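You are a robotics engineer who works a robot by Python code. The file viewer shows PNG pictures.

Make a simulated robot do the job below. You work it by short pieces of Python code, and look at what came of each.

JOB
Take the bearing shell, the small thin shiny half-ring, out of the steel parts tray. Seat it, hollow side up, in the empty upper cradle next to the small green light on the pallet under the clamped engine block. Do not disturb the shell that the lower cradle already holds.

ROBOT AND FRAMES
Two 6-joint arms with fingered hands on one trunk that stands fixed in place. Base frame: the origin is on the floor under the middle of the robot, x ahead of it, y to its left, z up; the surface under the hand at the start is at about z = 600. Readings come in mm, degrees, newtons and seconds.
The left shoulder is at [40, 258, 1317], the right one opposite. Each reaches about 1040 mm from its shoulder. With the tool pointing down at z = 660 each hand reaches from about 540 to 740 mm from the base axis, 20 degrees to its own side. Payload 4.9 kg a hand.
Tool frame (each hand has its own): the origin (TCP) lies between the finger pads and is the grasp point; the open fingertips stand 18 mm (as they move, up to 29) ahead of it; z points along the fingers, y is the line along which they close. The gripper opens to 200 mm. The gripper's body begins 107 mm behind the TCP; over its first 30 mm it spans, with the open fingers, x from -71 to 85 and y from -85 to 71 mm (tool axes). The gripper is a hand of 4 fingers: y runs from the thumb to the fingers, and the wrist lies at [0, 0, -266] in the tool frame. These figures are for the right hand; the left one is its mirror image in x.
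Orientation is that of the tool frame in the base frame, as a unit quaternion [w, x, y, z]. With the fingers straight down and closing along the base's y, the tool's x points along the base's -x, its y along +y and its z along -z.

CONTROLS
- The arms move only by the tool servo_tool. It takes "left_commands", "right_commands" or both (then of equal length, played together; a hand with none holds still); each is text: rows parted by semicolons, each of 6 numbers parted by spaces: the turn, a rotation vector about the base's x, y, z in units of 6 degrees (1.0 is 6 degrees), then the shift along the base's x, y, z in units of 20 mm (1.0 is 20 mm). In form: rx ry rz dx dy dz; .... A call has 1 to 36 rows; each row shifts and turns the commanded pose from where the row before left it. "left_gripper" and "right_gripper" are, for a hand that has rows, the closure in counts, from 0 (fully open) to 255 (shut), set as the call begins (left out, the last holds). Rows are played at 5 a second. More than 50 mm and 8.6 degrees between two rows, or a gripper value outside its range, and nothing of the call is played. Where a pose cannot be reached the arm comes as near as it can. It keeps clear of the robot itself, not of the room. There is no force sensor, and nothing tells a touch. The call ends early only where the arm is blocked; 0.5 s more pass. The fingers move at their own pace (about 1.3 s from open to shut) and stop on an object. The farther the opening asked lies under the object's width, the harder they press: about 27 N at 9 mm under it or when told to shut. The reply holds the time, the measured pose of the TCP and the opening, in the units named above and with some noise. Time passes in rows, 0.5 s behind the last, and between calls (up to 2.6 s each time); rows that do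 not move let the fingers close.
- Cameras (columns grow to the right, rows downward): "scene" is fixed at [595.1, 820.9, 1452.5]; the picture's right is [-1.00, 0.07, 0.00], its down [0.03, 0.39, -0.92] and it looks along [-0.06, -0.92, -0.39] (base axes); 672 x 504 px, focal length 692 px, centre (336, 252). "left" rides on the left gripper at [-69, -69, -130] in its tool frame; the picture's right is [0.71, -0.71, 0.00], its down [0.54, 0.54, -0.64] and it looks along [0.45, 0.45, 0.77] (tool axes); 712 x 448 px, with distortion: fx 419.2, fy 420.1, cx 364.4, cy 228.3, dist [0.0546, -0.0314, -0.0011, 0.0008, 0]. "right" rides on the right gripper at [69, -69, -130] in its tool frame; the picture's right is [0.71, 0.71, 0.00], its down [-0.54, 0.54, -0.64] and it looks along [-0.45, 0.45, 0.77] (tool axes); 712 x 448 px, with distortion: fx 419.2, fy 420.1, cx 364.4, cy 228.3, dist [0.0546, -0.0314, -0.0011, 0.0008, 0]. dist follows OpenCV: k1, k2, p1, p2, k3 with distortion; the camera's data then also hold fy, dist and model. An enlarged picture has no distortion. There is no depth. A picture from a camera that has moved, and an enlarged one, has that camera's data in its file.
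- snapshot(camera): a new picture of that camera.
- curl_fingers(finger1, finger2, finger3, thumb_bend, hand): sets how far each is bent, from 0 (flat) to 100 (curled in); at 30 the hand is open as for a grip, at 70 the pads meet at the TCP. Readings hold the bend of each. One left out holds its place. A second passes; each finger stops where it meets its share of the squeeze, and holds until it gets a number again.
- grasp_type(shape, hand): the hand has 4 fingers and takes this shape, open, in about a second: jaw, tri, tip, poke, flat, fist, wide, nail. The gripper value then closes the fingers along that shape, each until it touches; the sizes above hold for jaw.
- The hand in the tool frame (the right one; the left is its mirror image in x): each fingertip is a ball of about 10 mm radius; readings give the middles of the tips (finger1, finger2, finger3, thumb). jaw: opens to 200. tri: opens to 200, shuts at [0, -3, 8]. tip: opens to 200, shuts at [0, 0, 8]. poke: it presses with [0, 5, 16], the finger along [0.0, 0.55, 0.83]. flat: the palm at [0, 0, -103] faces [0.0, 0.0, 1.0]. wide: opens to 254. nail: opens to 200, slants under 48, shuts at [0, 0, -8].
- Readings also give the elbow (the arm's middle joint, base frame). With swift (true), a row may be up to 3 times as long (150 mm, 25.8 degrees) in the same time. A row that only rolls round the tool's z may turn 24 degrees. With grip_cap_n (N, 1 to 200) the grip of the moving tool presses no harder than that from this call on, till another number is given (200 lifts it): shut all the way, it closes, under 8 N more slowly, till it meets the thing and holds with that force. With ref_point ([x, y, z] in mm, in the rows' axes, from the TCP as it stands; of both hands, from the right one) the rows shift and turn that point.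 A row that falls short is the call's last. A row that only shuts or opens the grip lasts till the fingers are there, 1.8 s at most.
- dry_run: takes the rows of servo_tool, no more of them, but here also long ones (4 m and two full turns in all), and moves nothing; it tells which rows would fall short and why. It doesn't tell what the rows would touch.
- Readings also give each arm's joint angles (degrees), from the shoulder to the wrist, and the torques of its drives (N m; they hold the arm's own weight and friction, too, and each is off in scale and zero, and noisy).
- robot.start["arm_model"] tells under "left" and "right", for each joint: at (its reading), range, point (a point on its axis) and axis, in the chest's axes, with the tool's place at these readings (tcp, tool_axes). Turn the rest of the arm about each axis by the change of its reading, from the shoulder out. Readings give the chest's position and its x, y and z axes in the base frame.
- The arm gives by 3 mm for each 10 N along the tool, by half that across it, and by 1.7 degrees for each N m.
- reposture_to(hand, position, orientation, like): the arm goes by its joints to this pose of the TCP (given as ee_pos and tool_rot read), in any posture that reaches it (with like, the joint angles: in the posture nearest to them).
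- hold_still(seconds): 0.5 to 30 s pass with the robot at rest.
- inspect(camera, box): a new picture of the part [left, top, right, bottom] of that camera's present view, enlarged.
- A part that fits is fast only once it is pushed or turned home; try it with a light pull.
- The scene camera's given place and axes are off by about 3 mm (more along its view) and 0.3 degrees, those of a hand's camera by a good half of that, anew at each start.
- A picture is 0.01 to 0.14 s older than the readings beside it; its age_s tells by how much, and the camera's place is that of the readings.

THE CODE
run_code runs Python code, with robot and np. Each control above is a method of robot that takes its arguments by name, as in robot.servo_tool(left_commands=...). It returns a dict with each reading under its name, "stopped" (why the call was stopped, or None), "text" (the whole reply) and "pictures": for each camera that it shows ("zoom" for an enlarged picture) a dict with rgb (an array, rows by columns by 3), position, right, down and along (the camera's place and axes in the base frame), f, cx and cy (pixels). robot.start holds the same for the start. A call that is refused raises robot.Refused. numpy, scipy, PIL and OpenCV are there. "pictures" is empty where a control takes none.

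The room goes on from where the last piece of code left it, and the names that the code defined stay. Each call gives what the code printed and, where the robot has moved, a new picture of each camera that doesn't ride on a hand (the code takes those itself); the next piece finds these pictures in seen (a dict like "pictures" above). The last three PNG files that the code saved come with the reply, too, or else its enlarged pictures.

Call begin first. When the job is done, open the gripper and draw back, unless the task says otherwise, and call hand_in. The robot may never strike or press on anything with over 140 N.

Request:
begin()

```text
The code runs in /workdir/runs/start0.
t: 0.0
left_ee_pos: [443.9, 405.9, 1200.5]
left_tool_rot: [-0.001, 0.0, 1.0, 0.0]
left_finger_gap: 199.9
left_shape: jaw
left_bend: [30.0, 30.0, 30.0, 30.0]
left_fingertips: [[-110.4, 0.2, 7.7], [-0.2, 110.2, 9.2], [109.5, -0.1, 8.0], [0.5, -109.8, 7.6]]
left_joint angles: [-1.4, 137.2, 0.0, 117.7, -70.0, 81.3, -93.4]
left_joint torques: [14.87, 11.25, 0.98, -7.23, -0.01, 0.02, 0.08]
left_elbow: [78.3, 514.7, 1590.9]
right_ee_pos: [405.6, -461.6, 1208.7]
right_tool_rot: [0.0, 0.238, 0.971, -0.001]
right_finger_gap: 199.5
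right_shape: jaw
right_bend: [30.0, 30.0, 30.0, 30.0]
right_fingertips: [[109.0, 0.2, 7.7], [0.2, 108.7, 8.0], [-109.4, -0.2, 8.3], [-0.6, -109.4, 7.9]]
right_joint angles: [17.8, 100.5, 0.0, 119.3, -116.1, 125.1, 102.8]
right_joint torques: [13.3, 20.09, -1.26, -4.57, -0.1, -0.14, -0.05]
right_elbow: [50.6, -625.3, 1393.0]
chest position: [-0.5, 1.3, 1317.7]
chest axes: [[1.0, 0.0, 0.0], [0.0, 1.0, 0.0], [0.0, 0.0, 1.0]]
at 0 s; pictures: scene
```

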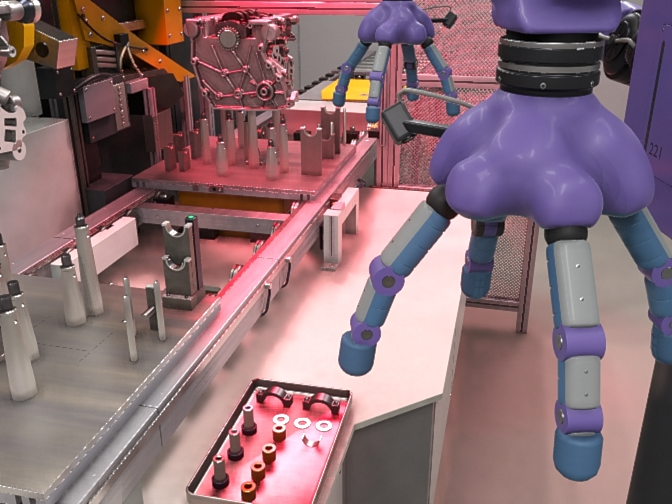

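```python
import numpy as np, cv2
from PIL import Image
print(robot.start.keys())
print(robot.start['arm_model'])
def save(p,name):
    Image.fromarray(p['rgb']).save(name)
r=robot.inspect(camera='scene',box=[230,370,370,475]); print(r['text']); z1=r['pictures']['zoom']; save(z1,'a.png')
r=robot.inspect(camera='scene',box=[120,200,270,320]); z2=r['pictures']['zoom']; save(z2,'b.png')
r=robot.snapshot(camera='left'); save(r['pictures']['left'],'c.png')
print({k:v for k,v in r['pictures']['left'].items() if k!='rgb'})
print({k:v for k,v in z1.items() if k!='rgb'}, z1['rgb'].shape)
```

```text
dict_keys(['stopped', 'text', 't', 'left_ee_pos', 'left_tool_rot', 'left_finger_gap', 'left_shape', 'left_bend', 'left_fingertips', 'left_joint angles', 'left_joint torques', 'left_elbow', 'right_ee_pos', 'right_tool_rot', 'right_finger_gap', 'right_shape', 'right_bend', 'right_fingertips', 'right_joint angles', 'right_joint torques', 'right_elbow', 'chest position', 'chest axes', 'pictures', 'arm_model'])
{'left': {'at': [-1.4, 137.21, 0.0, 117.71, -70.05, 81.35, -93.44], 'range': [[-66.0, 170.0], [-23.0, 147.0], [0.0, 0.0], [2.0, 144.0], [-164.0, 164.0], [-164.0, 164.0], [-172.0, 172.0]], 'point': [[40.0, 181.6, 0.0], [40.0, 258.1, 0.0], [42.0, 334.1, 82.1], [79.5, 511.6, 273.0], [206.8, 491.0, 247.7], [444.0, 405.6, 149.5], [444.0, 405.6, 94.5]], 'axis': [[0.0, -1.0, 0.0], [0.9997, 0.0, -0.0245], [0.0, 0.0, 0.0], [-0.0166, 0.7339, -0.679], [-0.8766, 0.3159, 0.3629], [-0.052, 0.8643, 0.5002], [-0.0001, -0.0001, 1.0]], 'slides': [False, False, False, False, False, False, False], 'tcp': [444.0, 405.6, -116.2], 'tool_axes': [[-1.0, 0.0, -0.0001], [0.0, 1.0, 0.0001], [0.0001, 0.0001, -1.0]]}, 'right': {'at': [17.77, 100.53, 0.0, 119.28, -116.09, 125.12, 102.8], 'range': [[-66.0, 170.0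], [-23.0, 147.0], [0.0, 0.0], [2.0, 144.0], [-164.0, 164.0], [-164.0, 164.0], [-172.0, 172.0]], 'point': [[40.0, -181.7, 0.0], [40.0, -258.1, 0.0], [33.8, -368.2, 19.5], [50.4, -625.0, 74.9], [173.3, -591.9, 107.8], [405.4, -461.8, 156.8], [405.3, -461.8, 101.8]], 'axis': [[0.0, -1.0, 0.0], [-0.9523, 0.0, -0.3052], [0.0, 0.0, 0.0], [-0.3001, 0.1827, 0.9362], [0.8579, 0.4809, 0.1811], [0.219, 0.8378, -0.5001], [-0.0001, 0.0001, -1.0]], 'slides': [False, False, False, False, False, False, False], 'tcp': [405.3, -461.7, -108.9], 'tool_axes': [[-0.8874, 0.461, 0.0001], [0.461, 0.8874, 0.0], [-0.0001, 0.0001, -1.0]]}}
4.80 times; it has an f, cx and cy of its own
{'position': array([ 512.4,  336.4, 1330.7]), 'right': array([-0.7078, -0.7064, -0.0014]), 'down': array([-0.541 ,  0.5408,  0.6441]), 'along': array([-0.4542,  0.4566, -0.765 ]), 'f': 419.2, 'cx': 364.4, 'cy': 228.3, 'fy': 420.1, 'dist': array([ 0.0546, -0.0314, -0.0011,  0.0008,  0.    ]), 'model': 'radial', 'age_s': 0.03}
{'position': array([ 595.1,  820.9, 1452.5]), 'right': array([-0.9978,  0.0662,  0.    ]), 'down': array([ 0.0259,  0.3902, -0.9204]), 'along': array([-0.0609, -0.9184, -0.391 ]), 'f': 3323.3, 'cx': 508.8, 'cy': -566.4, 'age_s': 0.027} (504, 672, 3)
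at 0 s; pictures: a.png, b.png, c.png
```

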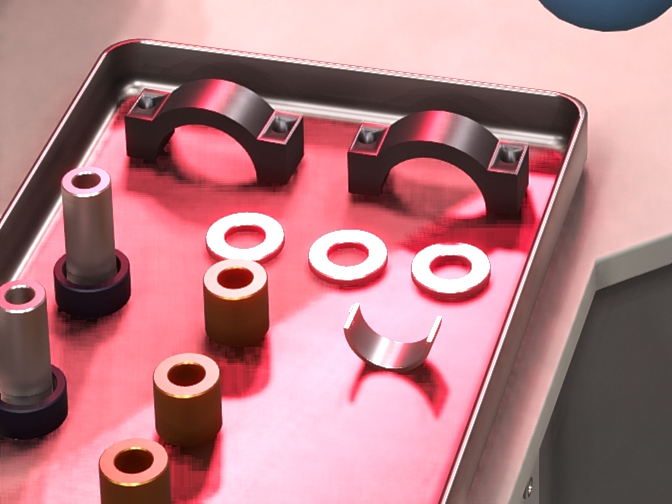

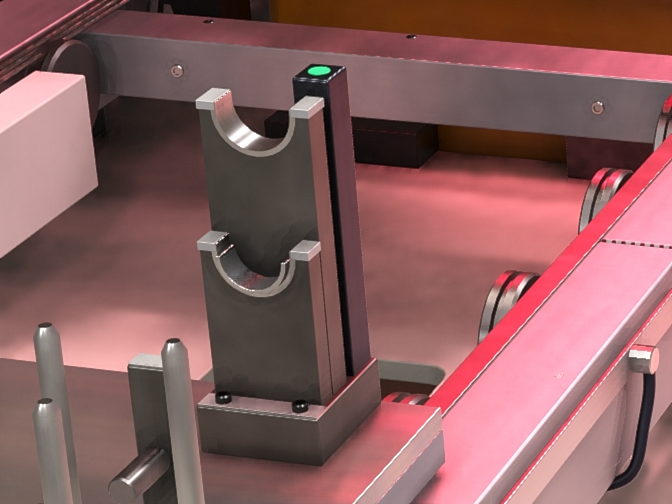

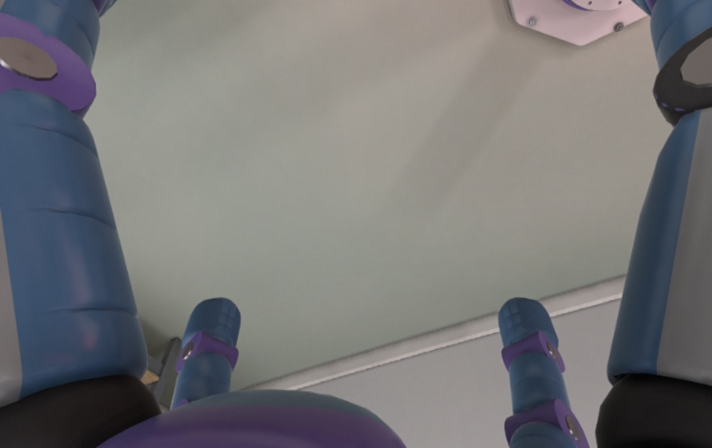

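```python
r=robot.snapshot(camera='right'); save(r['pictures']['right'],'a.png')
r=robot.inspect(camera='scene',box=[0,0,336,252]); save(r['pictures']['zoom'],'b.png')
r=robot.inspect(camera='scene',box=[0,200,400,504]); save(r['pictures']['zoom'],'c.png')
```

```text
at 0 s; pictures: a.png, b.png, c.png
```

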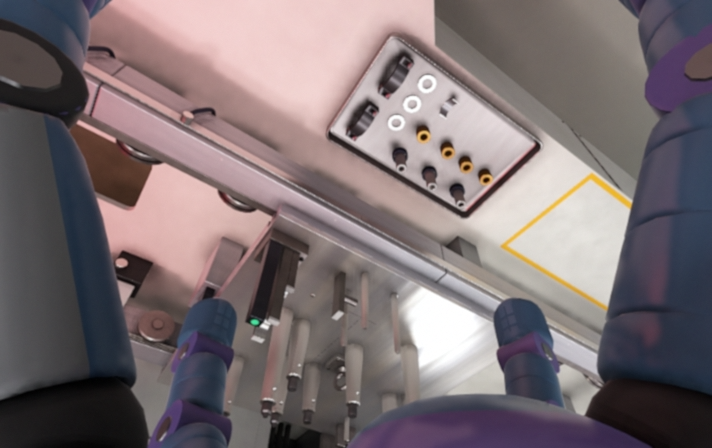

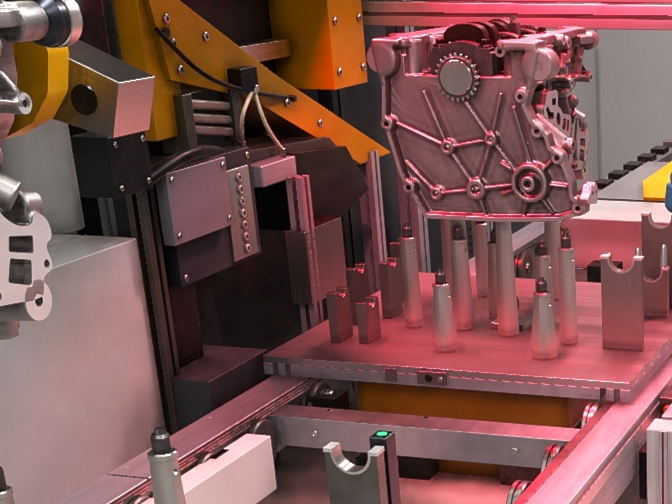

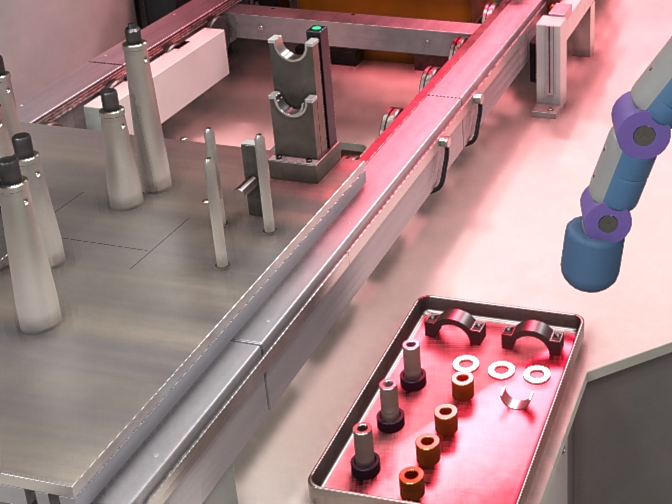

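```python
from scipy.spatial.transform import Rotation as Rot
def ray(p,u,v):
    if 'dist' in p and p.get('dist') is not None:
        K=np.array([[p['f'],0,p['cx']],[0,p.get('fy',p['f']),p['cy']],[0,0,1.]])
        x,y=cv2.undistortPoints(np.array([[[u,v]]],float),K,np.array(p['dist'],float))[0,0]
    else:
        x=(u-p['cx'])/p['f']; y=(v-p['cy'])/p.get('fy',p['f'])
    d=x*np.array(p['right'])+y*np.array(p['down'])+np.array(p['along'])
    return np.array(p['position'],float), d/np.linalg.norm(d)
def tri(*obs):
    A=np.zeros((3,3));b=np.zeros(3);rs=[ray(*o) for o in obs]
    for o,d in rs:
        M=np.eye(3)-np.outer(d,d);A+=M;b+=M@o
    X=np.linalg.solve(A,b)
    return X,[round(float(np.linalg.norm(np.cross(X-o,d))),2) for o,d in rs]
def proj(p,X):
    v=np.array(X,float)-p['position']
    x=v@p['right']/(v@p['along']);y=v@p['down']/(v@p['along'])
    if 'dist' in p and p.get('dist') is not None:
        k1,k2,p1,p2,k3=p['dist'];r2=x*x+y*y;s=1+k1*r2+k2*r2*r2
        x,y=x*s+2*p1*x*y+p2*(r2+2*x*x),y*s+p1*(r2+2*y*y)+2*p2*x*y
    return np.array([p['cx']+p['f']*x,p['cy']+p.get('fy',p['f'])*y])
def onz(p,u,v,z):
    o,d=ray(p,u,v);return o+d*(z-o[2])/d[2]
np.set_printoptions(precision=2,suppress=True,linewidth=150)
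R0=robot.snapshot(camera='right')['pictures']['right']
print(tri((R0,450,105),(z1,392,340)))
print(tri((R0,255,322),(z2,320,71)))
print('washer',tri((R0,427,84),(z1,451,267)))
zr1=robot.inspect(camera='right',box=[370,50,500,150])['pictures']['zoom']; save(zr1,'a.png')
zr2=robot.inspect(camera='right',box=[210,220,370,360])['pictures']['zoom']; save(zr2,'b.png')
print({k:v for k,v in zr1.items() if k!='rgb'}, zr1['rgb'].shape)
```

```text
(array([ 571.27, -246.75,  611.08]), [0.82, 0.82])
(array([ 798.77, -491.83,  980.36]), [3.09, 3.09])
washer (array([ 547.64, -299.7 ,  605.85]), [3.22, 3.22])
{'position': array([ 312.7, -490.7, 1338.7]), 'right': array([-0.3 ,  0.95, -0.  ]), 'down': array([0.73, 0.23, 0.64]), 'along': array([ 0.61,  0.19, -0.77]), 'f': 1906.7, 'cx': 37.5, 'cy': 801.2, 'age_s': 0.046} (449, 712, 3)
at 0 s; pictures: a.png, b.png
```

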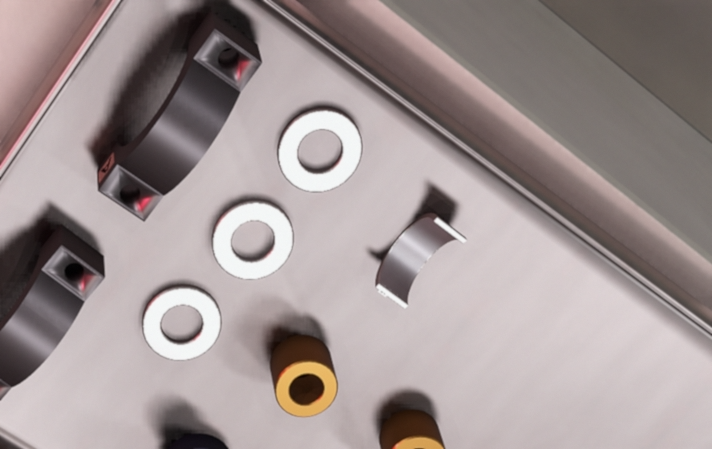

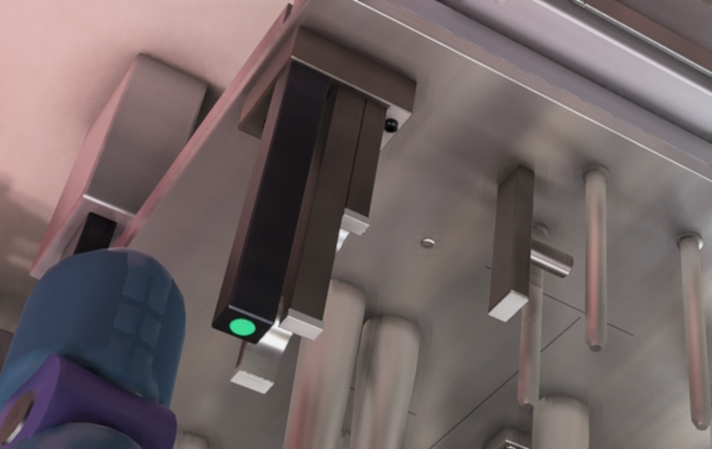

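```python
for n,a,b in [('A-y',(436,219),(440,317)),('A+y',(465,240),(430,339)),('B-y',(378,286),(357,305)),('B+y',(406,305),(347,325))]:
    print(n,tri((zr1,*a),(z1,*b)))
def zoom(cam,u,v,w,name=None):
    h=w*(504/672 if cam=='scene' else 448/712)
    p=robot.inspect(camera=cam,box=[int(round(u-w/2)),int(round(v-h/2)),int(round(u+w/2)),int(round(v+h/2))])['pictures']['zoom']
    if name: save(p,name)
    return p
zs_shell=zoom('scene',312,440,60,'a.png')
zs_cr=zoom('scene',180,230,60,'b.png')
zs_cr2=zoom('scene',178,262,60,'c.png')
print(zs_cr['f'])
```

```text
A-y (array([ 554.25, -249.55,  619.96]), [3.06, 3.06])
A+y (array([ 558.63, -235.25,  620.7 ]), [2.85, 2.85])
B-y (array([ 586.75, -259.69,  619.75]), [3.12, 3.12])
B+y (array([ 590.72, -245.97,  620.81]), [2.83, 2.83])
7754.5
at 0 s; pictures: a.png, b.png, c.png
```

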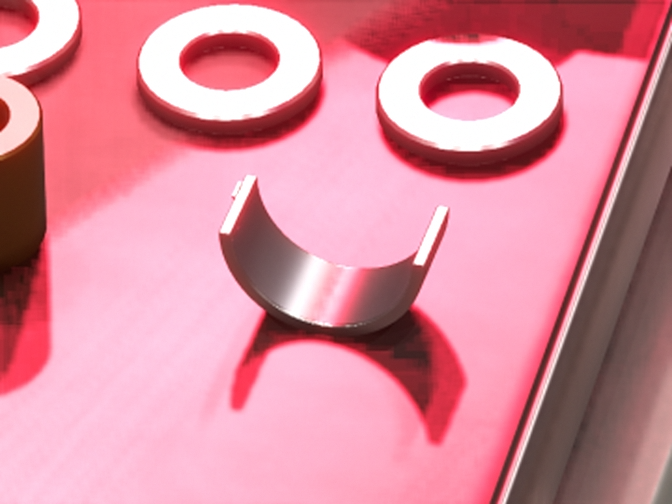

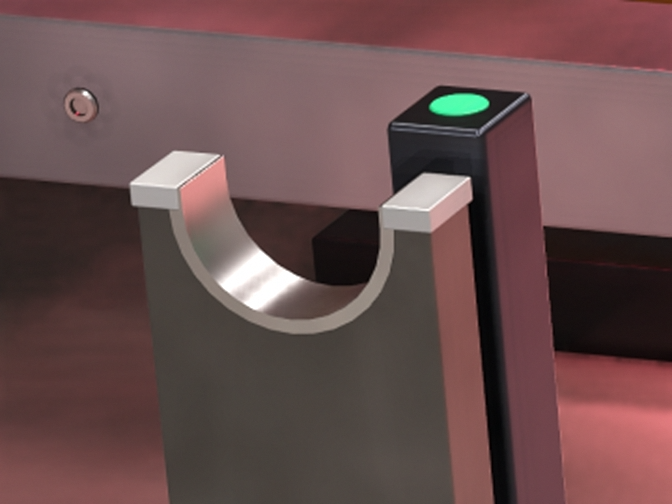

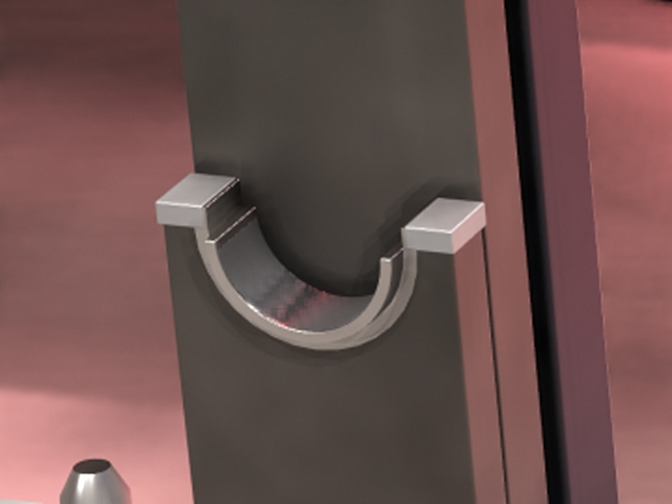

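```python
zr_cr=zoom('right',265,326,80,'a.png')
zr_sh=zoom('right',449,107,70,'b.png')
```

```text
at 0 s; pictures: a.png, b.png
```

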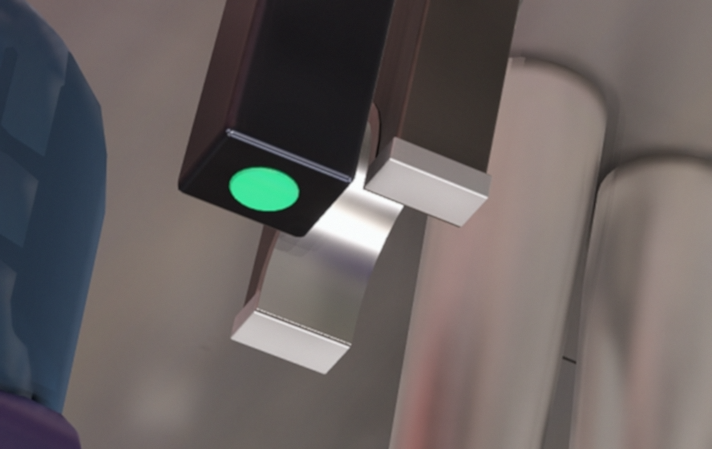

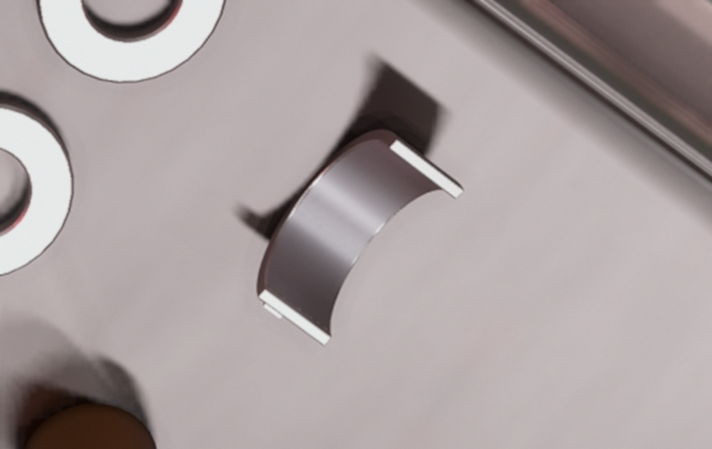

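```python
pts={'far lip outer +y':((326,374),(131,185)),'far lip inner +y':((349,348),(179,188)),'far lip inner -y':((254,311),(224,155)),'far lip outer -y':((231,338),(174,152)),
'near lip inner +y':((461,226),(382,207)),'near lip outer +y':((488,197),(430,211)),'near lip outer -y':((389,158),(471,177)),'near lip inner -y':((364,188),(423,173)),
'light':((264,189),(459,104)),'post x+ y+':((303,237),(388,126)),'post x- y+':((353,180),(481,134)),'post x- y-':((228,131),(531,94)),'post x+ y-':((178,188),(440,86))}
for n,(a,b) in pts.items(): print(n,tri((zr_cr,*a),(zs_cr,*b)))
pts={'A-y out':((397,140),(448,208)),'A+y out':((463,190),(424,265)),'B-y out':((258,297),(246,177)),'B+y out':((324,345),(220,233))}
for n,(a,b) in pts.items(): print(n,tri((zr_sh,*a),(zs_shell,*b)))
```

```text
far lip outer +y (array([ 854.78, -475.65,  972.88]), [3.18, 3.18])
far lip inner +y (array([ 846.1 , -473.16,  973.08]), [3.25, 3.25])
far lip inner -y (array([ 840.73, -489.27,  973.1 ]), [3.23, 3.23])
far lip outer -y (array([ 849.82, -491.84,  972.82]), [3.08, 3.08])
near lip inner +y (array([ 809.29, -461.39,  972.85]), [3.08, 3.08])
near lip outer +y (array([ 800.67, -458.65,  972.91]), [3.07, 3.07])
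near lip outer -y (array([ 795.6 , -474.93,  972.98]), [3.06, 3.06])
near lip inner -y (array([ 804.24, -477.44,  972.98]), [3.02, 3.02])
light (array([ 799.14, -492.19,  980.37]), [2.96, 2.96])
post x+ y+ (array([ 810.73, -484.75,  979.28]), [2.99, 2.99])
post x- y+ (array([ 793.93, -479.55,  979.37]), [3.13, 3.13])
post x- y- (array([ 787.5 , -499.28,  979.56]), [3.16, 3.16])
post x+ y- (array([ 804.16, -504.75,  979.38]), [2.99, 2.99])
A-y out (array([ 553.6 , -249.28,  620.06]), [3.02, 3.02])
A+y out (array([ 558.34, -234.4 ,  620.2 ]), [3.04, 3.04])
B-y out (array([ 587.52, -260.35,  619.84]), [3.12, 3.12])
B+y out (array([ 592.26, -245.39,  620.11]), [3.14, 3.14])
at 0 s; pictures: none, as the robot has not moved
```

```python
def show(r,h='right'):
    print('t',r['t'],'stopped',r['stopped'],'pos',r[h+'_ee_pos'],'rot',r[h+'_tool_rot'],'gap',r[h+'_finger_gap'],'bend',r[h+'_bend'])
    print('  tips',r[h+'_fingertips'],'\n  q',r[h+'_joint angles'],'tau',r[h+'_joint torques'],'elbow',r[h+'_elbow'])
r=robot.grasp_type(shape='nail',hand='left'); show(r,'left')
for g in [200,215,235]:
    r=robot.servo_tool(left_commands='0 0 0 0 0 0',left_gripper=g); show(r,'left')
print(r['text'])
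p=robot.snapshot(camera='left')['pictures']['left']; save(p,'a.png')
p=robot.inspect(camera='scene',box=[400,240,672,504])['pictures']['zoom']; save(p,'b.png')
```

```text
t 0.9 stopped None pos [443.9, 405.9, 1200.6] rot [-0.001, 0.0, 1.0, 0.0] gap 200.0 bend [0.0, 30.0, 0.0, 30.0]
  tips [[-140.7, -0.4, -8.3], [-0.2, 110.2, 9.2], [139.7, 0.0, -8.6], [0.5, -109.8, 7.6]] 
  q [-1.4, 137.2, 0.0, 117.7, -70.0, 81.3, -93.4] tau [14.2, 11.66, 1.03, -6.93, -0.09, 0.04, 0.02] elbow [78.3, 514.7, 1590.9]
t 4.2 stopped None pos [443.9, 405.9, 1200.5] rot [-0.001, 0.0, 1.0, 0.0] gap 41.2 bend [0.0, 70.0, 0.0, 56.0]
  tips [[-144.1, 0.0, -11.5], [-0.7, 26.1, -11.5], [143.8, -0.4, -11.5], [0.1, -31.1, -8.7]] 
  q [-1.4, 137.2, 0.0, 117.7, -70.0, 81.3, -93.4] tau [14.86, 11.84, 0.51, -7.57, -0.11, 0.06, 0.04] elbow [78.3, 514.7, 1590.9]
t 5.1 stopped None pos [443.9, 405.9, 1200.5] rot [-0.001, 0.0, 1.0, 0.0] gap 32.7 bend [0.0, 71.0, 0.0, 58.0]
  tips [[-145.3, -0.4, -12.4], [-0.2, 22.5, -10.2], [144.8, 0.2, -11.3], [-0.3, -25.0, -9.3]] 
  q [-1.4, 137.2, 0.0, 117.7, -70.0, 81.3, -93.4] tau [14.52, 11.2, 0.48, -7.06, -0.15, 0.03, 0.05] elbow [78.3, 514.7, 1590.9]
t 6.2 stopped None pos [443.9, 405.9, 1200.5] rot [-0.001, 0.0, 1.0, 0.0] gap 15.1 bend [0.0, 75.0, 0.0, 62.0]
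  tips [[-138.3, -0.1, -5.6], [-0.2, 11.0, -11.7], [138.2, 0.4, -5.7], [0.4, -14.5, -11.3]] 
  q [-1.4, 137.2, 0.0, 117.7, -70.0, 81.3, -93.4] tau [14.98, 11.8, 0.73, -7.16, -0.08, 0.0, 0.11] elbow [78.3, 514.7, 1590.9]
t: 6.2
left_ee_pos: [443.9, 405.9, 1200.5]
left_tool_rot: [-0.001, 0.0, 1.0, 0.0]
left_finger_gap: 15.1
left_shape: nail
left_bend: [0.0, 75.0, 0.0, 62.0]
left_fingertips: [[-138.3, -0.1, -5.6], [-0.2, 11.0, -11.7], [138.2, 0.4, -5.7], [0.4, -14.5, -11.3]]
left_joint angles: [-1.4, 137.2, 0.0, 117.7, -70.0, 81.3, -93.4]
left_joint torques: [14.98, 11.8, 0.73, -7.16, -0.08, 0.0, 0.11]
left_elbow: [78.3, 514.7, 1590.9]
right_ee_pos: [405.6, -461.6, 1208.7]
right_tool_rot: [0.0, 0.238, 0.971, -0.001]
right_finger_gap: 199.5
right_shape: jaw
right_bend: [30.0, 30.0, 30.0, 30.0]
right_fingertips: [[109.0, 0.2, 7.7], [0.2, 108.7, 8.0], [-109.4, -0.2, 8.3], [-0.6, -109.4, 7.9]]
right_joint angles: [17.8, 100.5, 0.0, 119.3, -116.1, 125.1, 102.8]
right_joint torques: [13.48, 19.97, -0.9, -4.87, -0.09, -0.14, -0.13]
right_elbow: [50.6, -625.3, 1393.0]
left joints allow a turn about the tool's z of: [80.0, -260.0]
chest position: [-0.5, 1.3, 1317.7]
chest axes: [[1.0, 0.0, 0.0], [0.0, 1.0, 0.0], [0.0, 0.0, 1.0]]
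at 6 s; pictures: scene, a.png, b.png
```

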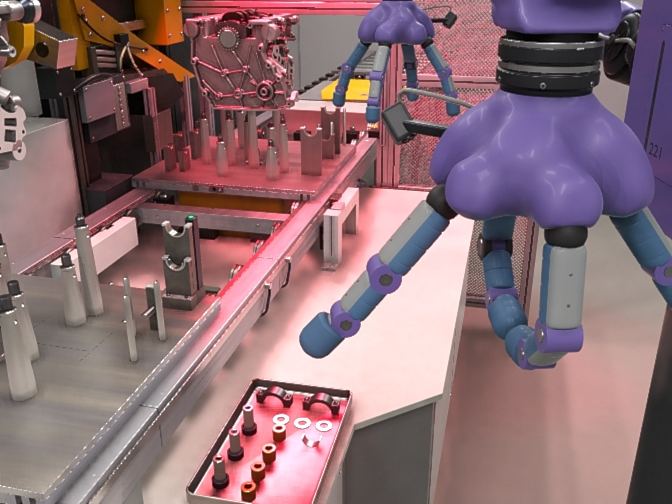

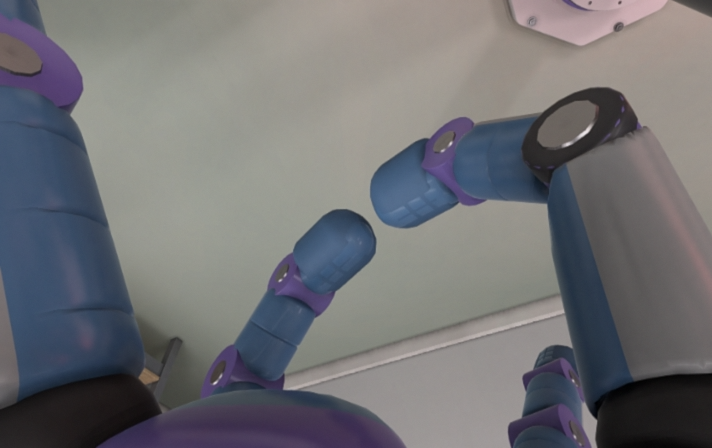

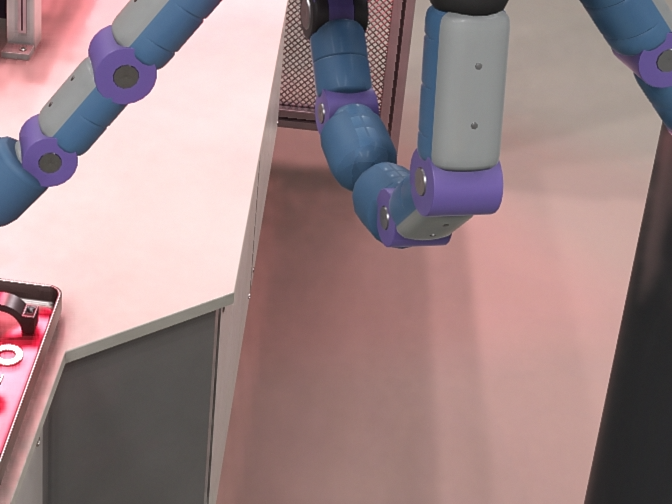

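```python
def rows(n,rot=(0,0,0),sh=(0,0,0)):
    v=np.r_[np.array(rot)/6/n,np.array(sh)/20/n]
    return ';'.join([' '.join('%.5f'%x for x in v)]*n)
r=robot.servo_tool(left_commands=rows(10,(0,0,60),(0,0,0))); show(r,'left')
r=robot.hold_still(seconds=1); show(r,'left')
p=robot.inspect(camera='scene',box=[400,240,672,444])['pictures']['zoom']; save(p,'a.png'); pn=p
r=robot.grasp_type(shape='tip',hand='left'); show(r,'left')
r=robot.servo_tool(left_commands='0 0 0 0 0 0',left_gripper=235); show(r,'left')
r=robot.hold_still(seconds=1); show(r,'left')
p=robot.inspect(camera='scene',box=[400,240,672,444])['pictures']['zoom']; save(p,'b.png'); pt=p
p=robot.snapshot(camera='left')['pictures']['left']; save(p,'c.png')
```

```text
t 8.6 stopped None pos [444.1, 406.2, 1200.7] rot [0.0, -0.499, 0.866, 0.0] gap 16.0 bend [0.0, 72.0, 0.0, 61.0]
  tips [[-146.1, -0.1, -13.3], [-0.1, 16.4, -8.9], [145.9, 0.2, -12.3], [0.1, -18.0, -7.7]] 
  q [-1.5, 137.2, 0.0, 117.6, -70.0, 81.5, -33.6] tau [14.85, 11.58, 0.7, -6.9, -0.11, 0.04, 0.05] elbow [79.3, 513.5, 1588.6]
t 9.6 stopped None pos [444.1, 406.1, 1200.7] rot [0.0, -0.498, 0.867, 0.0] gap 16.0 bend [0.0, 72.0, 0.0, 61.0]
  tips [[-146.1, -0.1, -13.3], [-0.1, 16.4, -8.9], [145.9, 0.2, -12.3], [0.1, -18.0, -7.7]] 
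  q [-1.5, 137.2, 0.0, 117.6, -70.0, 81.5, -33.8] tau [14.96, 12.03, 0.81, -7.45, -0.08, 0.0, 0.07] elbow [79.3, 513.5, 1588.6]
t 10.5 stopped None pos [444.1, 406.2, 1200.7] rot [0.0, -0.498, 0.867, 0.0] gap 194.5 bend [0.0, 30.0, 0.0, 31.0]
  tips [[-146.1, -0.1, -13.3], [0.3, 108.7, 8.7], [145.9, 0.2, -12.3], [-0.4, -108.1, 9.1]] 
  q [-1.5, 137.2, 0.0, 117.6, -70.0, 81.5, -33.8] tau [15.22, 11.6, 0.91, -6.45, -0.12, 0.05, 0.08] elbow [79.3, 513.5, 1588.6]
t 14.1 stopped None pos [444.1, 406.2, 1200.7] rot [0.0, -0.498, 0.867, 0.0] gap 14.5 bend [0.0, 67.0, 0.0, 67.0]
  tips [[-146.1, -0.1, -13.3], [-0.4, 15.8, 7.8], [145.9, 0.2, -12.3], [0.0, -18.0, 8.0]] 
  q [-1.5, 137.2, 0.0, 117.6, -70.0, 81.5, -33.8] tau [14.98, 11.56, 0.38, -6.93, -0.18, 0.02, 0.09] elbow [79.3, 513.5, 1588.6]
t 15.1 stopped None pos [444.1, 406.2, 1200.7] rot [0.0, -0.498, 0.867, 0.0] gap 15.3 bend [0.0, 67.0, 0.0, 67.0]
  tips [[-146.1, -0.1, -13.3], [0.0, 16.5, 8.5], [145.9, 0.2, -12.3], [0.0, -18.0, 8.0]] 
  q [-1.5, 137.2, 0.0, 117.6, -70.0, 81.5, -33.8] tau [14.7, 11.8, 0.56, -7.14, -0.08, 0.02, 0.14] elbow [79.3, 513.5, 1588.6]
at 15 s; pictures: scene, a.png, b.png, c.png
```

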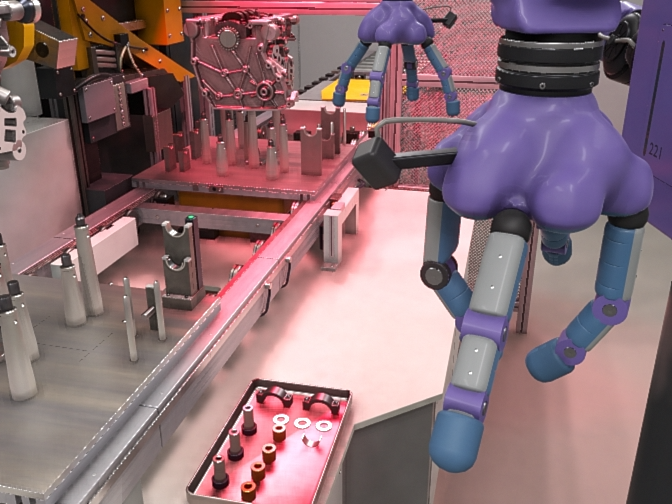

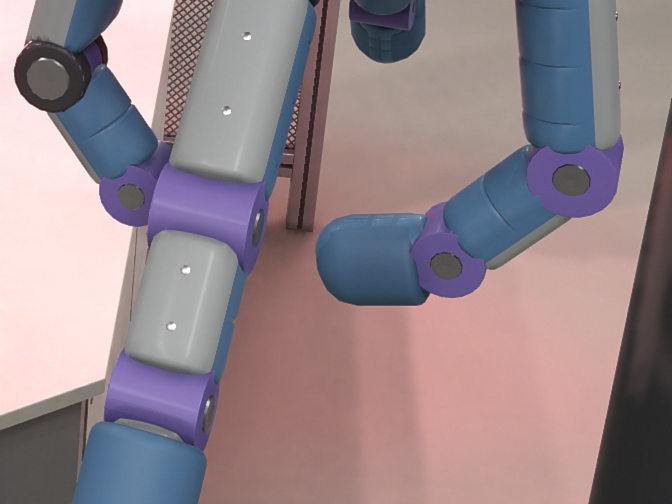

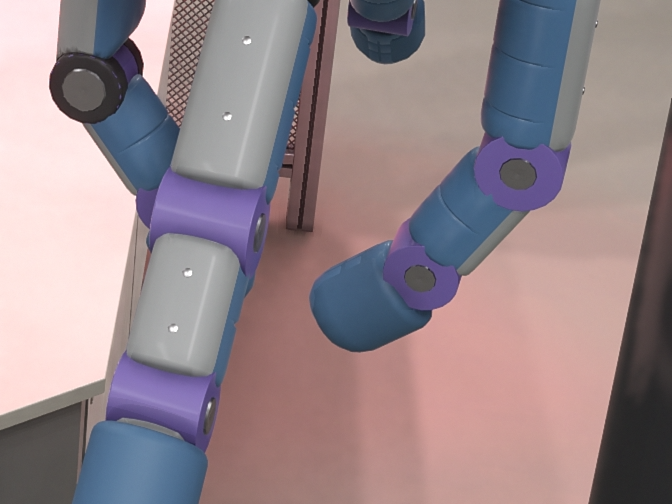

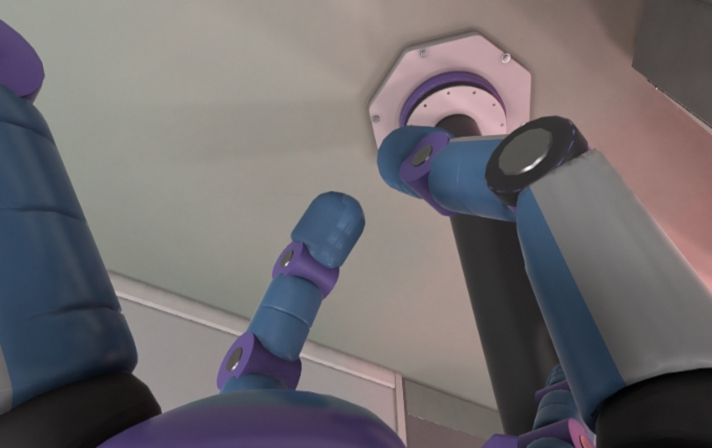

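```python
r=robot.servo_tool(left_commands=rows(10,(0,0,-60),(0,0,0)))
r=robot.grasp_type(shape='jaw',hand='left'); last=r
S0=robot.snapshot(camera='scene')['pictures']['scene']
U=np.array([np.cos(np.radians(-18)),np.sin(np.radians(-18)),0]);V=np.array([-U[1],U[0],0]);Z=np.array([0,0,1.])
shellC=np.array([572.9,-247.4,620.]); crC=np.array([825.1,-475.3,973.])
def uv(X,C): d=np.array(X)-C; return np.array([d@U,d@V,X[2]])
for n,px in [('corner',(355,428)),('c2',(442,397)),('c3',(470,190)),('c4',(328,500))]:
    X=onz(S0,*px,600); print(n,X,uv(X,shellC))
for n,a,b in [('bush1',(306,388),(236,277)),('washer1',(319,150),(451,267)),('washer2',(252,240),(348,254)),('washer3',(181,323),(245,235))]:
    X,e=tri((zr1,*a),(z1,*b)); print(n,X,e,uv(X,shellC))
def Rtool(tilt,yaw=-18,roll=0):
    R0_=np.array([[-1,0,0],[0,1,0],[0,0,-1.]])
    return Rot.from_euler('z',yaw,degrees=True)*Rot.from_euler('x',roll,degrees=True)*Rot.from_euler('y',-tilt,degrees=True)*Rot.from_matrix(R0_)
def q2R(q): return Rot.from_quat([q[1],q[2],q[3],q[0]])
def pose(r,h='right'): return np.array(r[h+'_ee_pos']),q2R(r[h+'_tool_rot'])
def plan(P0,R0_,P1,R1,step=30,astep=5):
    rv=np.degrees((R1*R0_.inv()).as_rotvec()); d=np.array(P1)-P0
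    n=int(max(1,np.ceil(np.linalg.norm(d)/step),np.ceil(np.linalg.norm(rv)/astep)))
    return rows(n,rv,d),n
P,Rr=pose(last)
print(Rtool(20).as_matrix())
for t in [10,13,16,20,25]:
    for nm,T in [('cr',crC+15.8*U+[0,0,-11.4]),('cr+',crC+15.8*U+[0,0,40]),('sh',shellC+15.8*U+[0,0,-5.5])]:
        Rt=Rtool(t); c,n=plan(P,Rr,T-8*Rt.as_matrix()[:,2],Rt)
        print(t,nm,robot.dry_run(right_commands=c)['text'])
```

```text
corner [ 483.66 -294.11  600.  ] [-70.44 -72.   600.  ]
c2 [ 291.   -386.19  600.  ] [-225.21 -219.11  600.  ]
c3 [ -113.02 -1777.42   600.  ] [ -179.55 -1667.1    600.  ]
c4 [ 547.67 -101.09  600.  ] [-69.21 131.36 600.  ]
bush1 [ 634.32 -271.86  626.55] [2.97, 2.97] [ 65.97  -4.29 626.55]
washer1 [ 547.44 -300.18  605.41] [3.04, 3.04] [ -7.9  -58.06 605.41]
washer2 [ 589.41 -311.56  605.62] [3.08, 3.08] [ 35.53 -55.92 605.62]
washer3 [ 631.69 -326.48  606.23] [2.92, 2.92] [ 80.35 -57.04 606.23]
[[-0.89  0.31  0.33]
 [ 0.29  0.95 -0.11]
 [-0.34  0.   -0.94]]
10 cr right hand would fall short: row 8, 9, 10, 11, 12, 13, 14, 15, 16, 17 (row 8: joint 2 at its end (1 is at the shoulder); short by 20.0 mm and 1.0 degrees; no clear posture reaches the last pose from here; it does with the tool turned by [13.0, -27.0, 4.0] degrees about the base axes)
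right fingertips at the last pose, as now bent (base frame): [[738.0, -448.0, 942.0], [874.0, -377.0, 961.0], [942.0, -514.0, 979.0], [806.0, -586.0, 960.0]]
10 cr+ right hand would fall short: row 7, 8, 9, 10, 11, 12, 13, 14, 15, 16 (row 7: joint 2 at its end (1 is at the shoulder); short by 10.0 mm and 0.0 degrees; no clear posture reaches the last pose from here; it does with the tool turned by [-5.0, -14.0, 0.0] degrees about the base axes)
right fingertips at the last pose, as now bent (base frame): [[738.0, -447.0, 994.0], [874.0, -376.0, 1013.0], [942.0, -513.0, 1032.0], [807.0, -584.0, 1013.0]]
10 sh right hand would fall short: row 10, 11, 12, 13, 14, 15, 16, 17, 18, 19, 20, 21, 22 (row 10: joint 2 at its end (1 is at the shoulder); short by 26.0 mm and 1.0 degrees; another posture of the arm reaches the last pose)
right fingertips at the last pose, as now bent (base frame): [[485.0, -220.0, 594.0], [621.0, -149.0, 613.0], [689.0, -286.0, 632.0], [553.0, -358.0, 612.0]]
13 cr right hand would fall short: row 8, 9, 10, 11, 12, 13, 14, 15, 16, 17 (row 8: joint 2 at its end (1 is at the shoulder); short by 15.0 mm and 0.0 degrees; another posture of the arm reaches the last pose)
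right fingertips at the last pose, as now bent (base frame): [[739.0, -448.0, 936.0], [874.0, -377.0, 961.0], [942.0, -514.0, 985.0], [807.0, -586.0, 960.0]]
13 cr+ right hand would fall short: row 8, 9, 10, 11, 12, 13, 14, 15, 16 (row 8: joint 2 at its end (1 is at the shoulder); short by 31.0 mm and 1.0 degrees; another posture of the arm reaches the last pose)
right fingertips at the last pose, as now bent (base frame): [[740.0, -447.0, 989.0], [874.0, -376.0, 1013.0], [942.0, -513.0, 1037.0], [807.0, -585.0, 1013.0]]
13 sh right hand would fall short: row 10, 11, 12, 13, 14, 15, 16, 17, 18, 19, 20, 21, 22 (row 10: joint 2 at its end (1 is at the shoulder); short by 21.0 mm and 1.0 degrees; another posture of the arm reaches the last pose)
right fingertips at the last pose, as now bent (base frame): [[486.0, -220.0, 588.0], [621.0, -150.0, 613.0], [688.0, -286.0, 637.0], [554.0, -358.0, 612.0]]
16 cr right hand would fall short: row 8, 9, 10, 11, 12, 13, 14, 15, 16, 17 (row 8: joint 2 at its end (1 is at the shoulder); short by 9.0 mm and 0.0 degrees; another posture of the arm reaches the last pose)
right fingertips at the last pose, as now bent (base frame): [[739.0, -449.0, 931.0], [873.0, -377.0, 961.0], [939.0, -513.0, 991.0], [805.0, -586.0, 960.0]]
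16 cr+ right hand would fall short: row 8, 9, 10, 11, 12, 13, 14, 15, 16 (row 8: joint 2 at its end (1 is at the shoulder); short by 27.0 mm and 1.0 degrees; another posture of the arm reaches the last pose)
right fingertips at the last pose, as now bent (base frame): [[740.0, -448.0, 982.0], [873.0, -376.0, 1012.0], [939.0, -512.0, 1041.0], [806.0, -585.0, 1011.0]]
16 sh right hand would fall short: row 10, 11, 12, 13, 14, 15, 16, 17, 18, 19, 20, 21, 22 (row 10: joint 2 at its end (1 is at the shoulder); short by 21.0 mm and 1.0 degrees; another posture of the arm reaches the last pose)
right fingertips at the last pose, as now bent (base frame): [[488.0, -221.0, 583.0], [621.0, -150.0, 613.0], [688.0, -286.0, 643.0], [554.0, -358.0, 613.0]]
20 cr right hand would fall short: row 9, 10, 11, 12, 13, 14, 15, 16, 17 (row 9: joint 2 at its end (1 is at the shoulder); short by 30.0 mm and 1.0 degrees; another posture of the arm reaches the last pose)
right fingertips at the last pose, as now bent (base frame): [[742.0, -448.0, 923.0], [873.0, -376.0, 961.0], [937.0, -511.0, 998.0], [806.0, -584.0, 961.0]]
20 cr+ right hand would fall short: row 8, 9, 10, 11, 12, 13, 14, 15, 16 (row 8: joint 2 at its end (1 is at the shoulder); short by 19.0 mm and 1.0 degrees; another posture of the arm reaches the last pose)
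right fingertips at the last pose, as now bent (base frame): [[743.0, -449.0, 974.0], [873.0, -376.0, 1012.0], [937.0, -512.0, 1049.0], [806.0, -585.0, 1012.0]]
20 sh right hand would fall short: row 10, 11, 12, 13, 14, 15, 16, 17, 18, 19, 20, 21, 22 (row 10: joint 2 at its end (1 is at the shoulder); short by 19.0 mm and 1.0 degrees; another posture of the arm reaches the last pose)
right fingertips at the last pose, as now bent (base frame): [[491.0, -220.0, 576.0], [622.0, -148.0, 613.0], [686.0, -283.0, 650.0], [555.0, -356.0, 613.0]]
25 cr right hand would fall short: row 9, 10, 11, 12, 13, 14, 15, 16, 17 (row 9: joint 2 at its end (1 is at the shoulder); short by 20.0 mm and 1.0 degrees; another posture of the arm reaches the last pose)
right fingertips at the last pose, as now bent (base frame): [[746.0, -449.0, 915.0], [874.0, -376.0, 961.0], [934.0, -510.0, 1007.0], [806.0, -584.0, 961.0]]
25 cr+ right hand would fall short: row 8, 9, 10, 11, 12, 13, 14, 15, 16 (row 8: joint 2 at its end (1 is at the shoulder); short by 9.0 mm and 0.0 degrees; another posture of the arm reaches the last pose)
right fingertips at the last pose, as now bent (base frame): [[746.0, -450.0, 966.0], [874.0, -377.0, 1012.0], [935.0, -511.0, 1058.0], [807.0, -585.0, 1012.0]]
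25 sh right hand would fall short: row 10, 11, 12, 13, 14, 15, 16, 17, 18, 19, 20, 21, 22 (row 10: joint 2 at its end (1 is at the shoulder); short by 15.0 mm and 1.0 degrees; another posture of the arm reaches the last pose)
right fingertips at the last pose, as now bent (base frame): [[493.0, -221.0, 567.0], [620.0, -148.0, 613.0], [681.0, -282.0, 659.0], [553.0, -356.0, 613.0]]
at 18 s; pictures: scene
```

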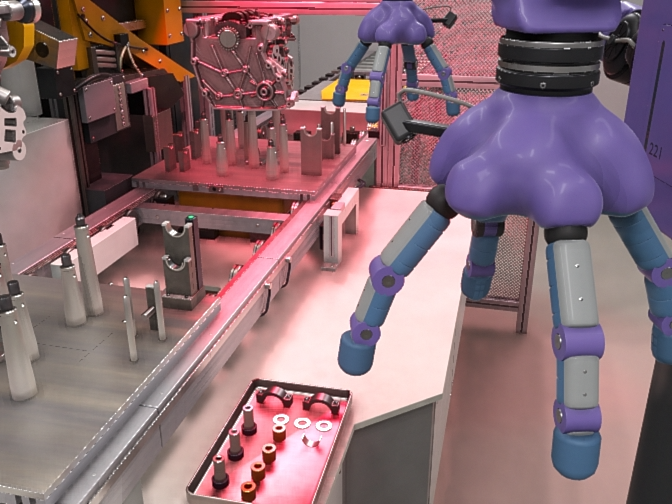

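```python
from scipy.optimize import least_squares
AM=robot.start['arm_model']['right']; CH=np.array(robot.start['chest position'])
IDX=[0,1,3,4,5,6]
def fk(q,full=False):
    Rm=np.eye(3);t=np.zeros(3);pts=[]
    for i in range(7):
        p=np.array(AM['point'][i]); pts.append(Rm@p+t+CH)
        if i==2: continue
        a=np.array(AM['axis'][i]);a=a/np.linalg.norm(a)
        Ri=Rot.from_rotvec(a*np.radians(q[i]-AM['at'][i])).as_matrix()
        t=Rm@(p-Ri@p)+t;Rm=Rm@Ri
    P=Rm@np.array(AM['tcp'])+t+CH; Rt=Rm@np.array(AM['tool_axes']).T
    return (P,Rt,pts) if full else (P,Rt)
lo=np.array([AM['range'][i][0] for i in IDX]);hi=np.array([AM['range'][i][1] for i in IDX])
def q7(x): q=np.zeros(7);q[IDX]=x;return q
def ik(P,Rt,x0):
    def f(x):
        p,Rm=fk(q7(x));return np.r_[p-P,200*Rot.from_matrix(Rm@Rt.as_matrix().T).as_rotvec()]
    s=least_squares(f,np.clip(x0,lo+1e-3,hi-1e-3),bounds=(lo,hi),max_nfev=60);return s.x,np.linalg.norm(s.fun)
rng=np.random.default_rng(0)
def allik(P,Rt,n=30):
    sol=[]
    for k in range(n):
        x,e=ik(P,Rt,rng.uniform(lo,hi))
        if e<0.5 and not any(np.abs(x-s).max()<2 for s in sol): sol.append(x)
    return sol
for t in [16,20,25]:
    for nm,T in [('cr',crC+15.8*U+[0,0,-11.4]),('sh',shellC+15.8*U+[0,0,-5.5])]:
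        Rt=Rtool(t)
        for s in allik(T-8*Rt.as_matrix()[:,2],Rt,25): print(t,nm,s,'elbow',fk(q7(s),True)[2][3])
```

```text
16 cr [ 66.62  15.84  30.09 155.24  97.87  64.38] elbow [ 382.05 -358.61 1205.32]
16 cr [ 66.55  15.85  30.21  35.   -97.93 -55.87] elbow [ 381.9  -358.67 1204.91]
16 sh [  8.07  -3.14  75.67  14.64 -81.28 -46.67] elbow [ 124.22 -236.3   953.37]
16 sh [  8.09  -3.15  75.65 148.16  81.28  86.87] elbow [ 124.38 -236.25  953.41]
20 cr [ 59.88  16.31  41.45 156.05  98.94  65.16] elbow [ 365.76 -361.57 1166.33]
20 cr [ 59.84  16.32  41.52  36.73 -98.97 -54.16] elbow [ 365.62 -361.63 1166.08]
20 sh [  5.48  -3.9   77.85 147.68  76.11  89.41] elbow [ 107.64 -231.35  950.22]
20 sh [  5.45  -3.9   77.88  10.46 -76.1  -47.82] elbow [ 107.49 -231.4   950.19]
25 cr [ 53.64  16.85  51.2   36.8  -97.15 -53.51] elbow [ 346.56 -364.95 1132.37]
25 cr [ 53.68  16.84  51.15 157.7   97.14  67.39] elbow [ 346.7  -364.89 1132.55]
25 sh [  2.41  -4.84  79.95   4.99 -69.2  -49.  ] elbow [  87.89 -225.3   947.56]
25 sh [  2.44  -4.84  79.93 146.9   69.22  92.92] elbow [  88.04 -225.24  947.59]
at 18 s; pictures: none, as the robot has not moved
```

```python
qc=np.array(last['right_joint angles'])
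for T in [[480,-400,1000],[500,-450,1100],[450,-450,1150]]:
    Rt=Rtool(20)
    for s in allik(np.array(T,float),Rt,16):
        path=np.array([fk(qc+(q7(s)-qc)*a)[0] for a in np.linspace(0,1,21)])
        a=path[0];d=path[-1]-a;d/=np.linalg.norm(d)
        print(T,s,'dev',np.linalg.norm(np.cross(path-a,d),axis=1).max().round(),'min',path.min(0),'max',path.max(0))
p=robot.snapshot(camera='right')['pictures']['right']
p=robot.inspect(camera='right',box=[200,280,470,448])['pictures']['zoom']; save(p,'a.png'); zr3=p
p=robot.inspect(camera='scene',box=[0,0,200,250])['pictures']['zoom']; save(p,'b.png'); zs3=p
```

```text
[480, -400, 1000] [ -22.28  121.81  131.26 -120.78   53.69  155.1 ] dev 55.0 min [ 404.92 -482.29 1000.  ] max [ 487.05 -400.   1208.85]
[480, -400, 1000] [   0.5    58.38  131.26   91.1  -121.97    2.75] dev 347.0 min [ 404.92 -460.25 1000.  ] max [ 674.98 -208.09 1408.  ]
[480, -400, 1000] [-22.24 121.68 131.26  87.64 -53.8    3.47] dev 295.0 min [ 404.92 -460.25 1000.  ] max [ 613.97 -193.75 1261.66]
[500, -450, 1100] [  1.2   98.34 125.79 106.98 -88.72  -7.66] dev 353.0 min [ 404.92 -460.25 1100.  ] max [ 671.36 -217.93 1413.56]
[500, -450, 1100] [   8.59   81.69  125.79  107.37 -109.22   -2.25] dev 370.0 min [ 404.92 -460.25 1100.  ] max [ 679.08 -221.65 1451.96]
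[500, -450, 1100] [   1.03   98.73  125.79 -124.77   88.27  120.47] dev 12.0 min [ 404.92 -467.34 1100.  ] max [ 500.   -450.   1208.85]
at 18 s; pictures: a.png, b.png
```

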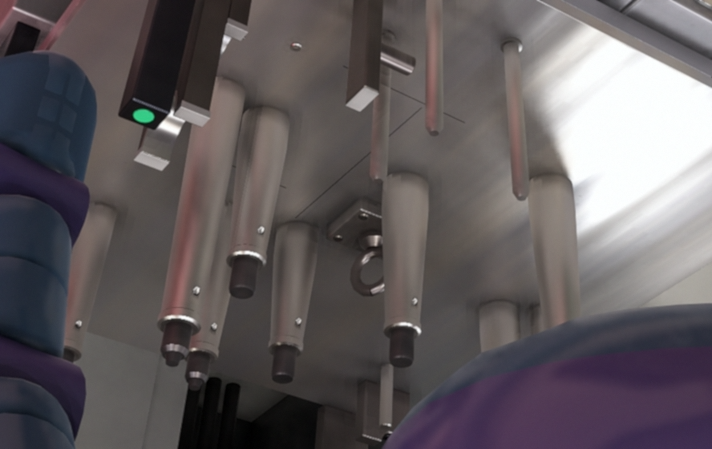

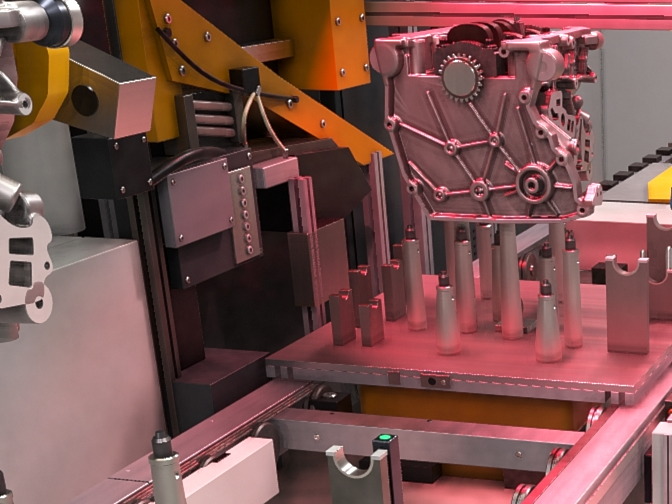

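```python
def goto(P1,R1,step=30,astep=5,grip=None,cap=None,dry=False,quiet=False):
    global last
    P,Rr=pose(last); c,n=plan(P,Rr,P1,R1,step,astep)
    if dry:
        print(robot.dry_run(right_commands=c)['text']); return
    kw={}
    if grip is not None: kw['right_gripper']=grip
    if cap is not None: kw['grip_cap_n']=cap
    last=robot.servo_tool(right_commands=c,**kw)
    if not quiet: show(last)
    return last
goto([500,-450,1250],Rtool(42,-27),dry=True)
goto([500,-450,1250],Rtool(42,-27))
R1=robot.snapshot(camera='right')['pictures']['right']; save(R1,'a.png')
```

```text
right hand would fall short: row 6, 9 (row 6: the arm can't take that pose from this posture; short by 10.0 mm and 5.0 degrees; no clear posture reaches the last pose from here; it does with the tool turned by [-2.0, 13.0, -7.0] degrees about the base axes)
right fingertips at the last pose, as now bent (base frame): [[432.0, -416.0, 1171.0], [554.0, -355.0, 1243.0], [577.0, -489.0, 1316.0], [455.0, -551.0, 1243.0]]
t 20.2 stopped None pos [477.5, -450.7, 1240.4] rot [0.263, 0.227, 0.936, -0.063] gap 199.5 bend [30.0, 30.0, 30.0, 30.0]
  tips [[109.0, 0.2, 7.7], [0.2, 108.7, 8.0], [-109.4, -0.2, 8.3], [-0.6, -109.4, 7.9]] 
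  q [24.6, 92.3, 0.0, 132.3, -140.1, 116.6, 117.0] tau [13.6, 17.05, -0.36, -4.75, -0.78, -0.95, -0.06] elbow [63.9, -627.2, 1339.2]
at 20 s; pictures: scene, a.png
```

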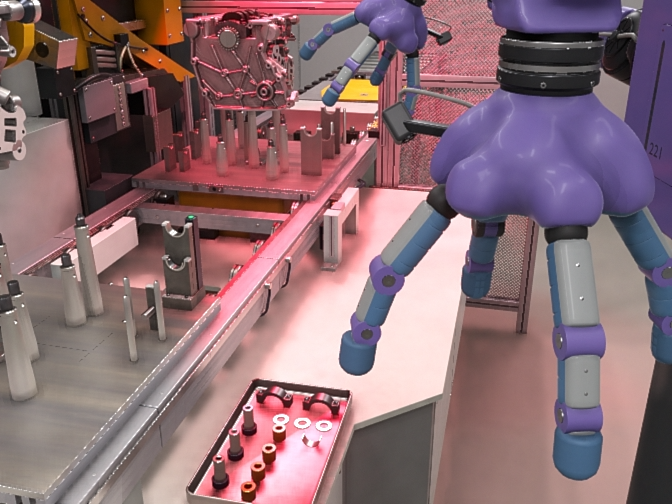

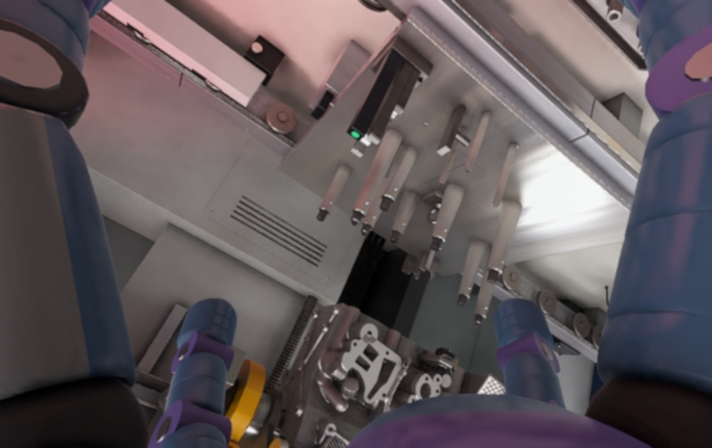

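```python
ze=zoom('right',350,370,240,'a.png')
zp=zoom('right',400,170,260,'b.png')
zse=robot.inspect(camera='scene',box=[0,0,120,180])['pictures']['zoom']; save(zse,'c.png')
```

```text
at 20 s; pictures: a.png, b.png, c.png
```

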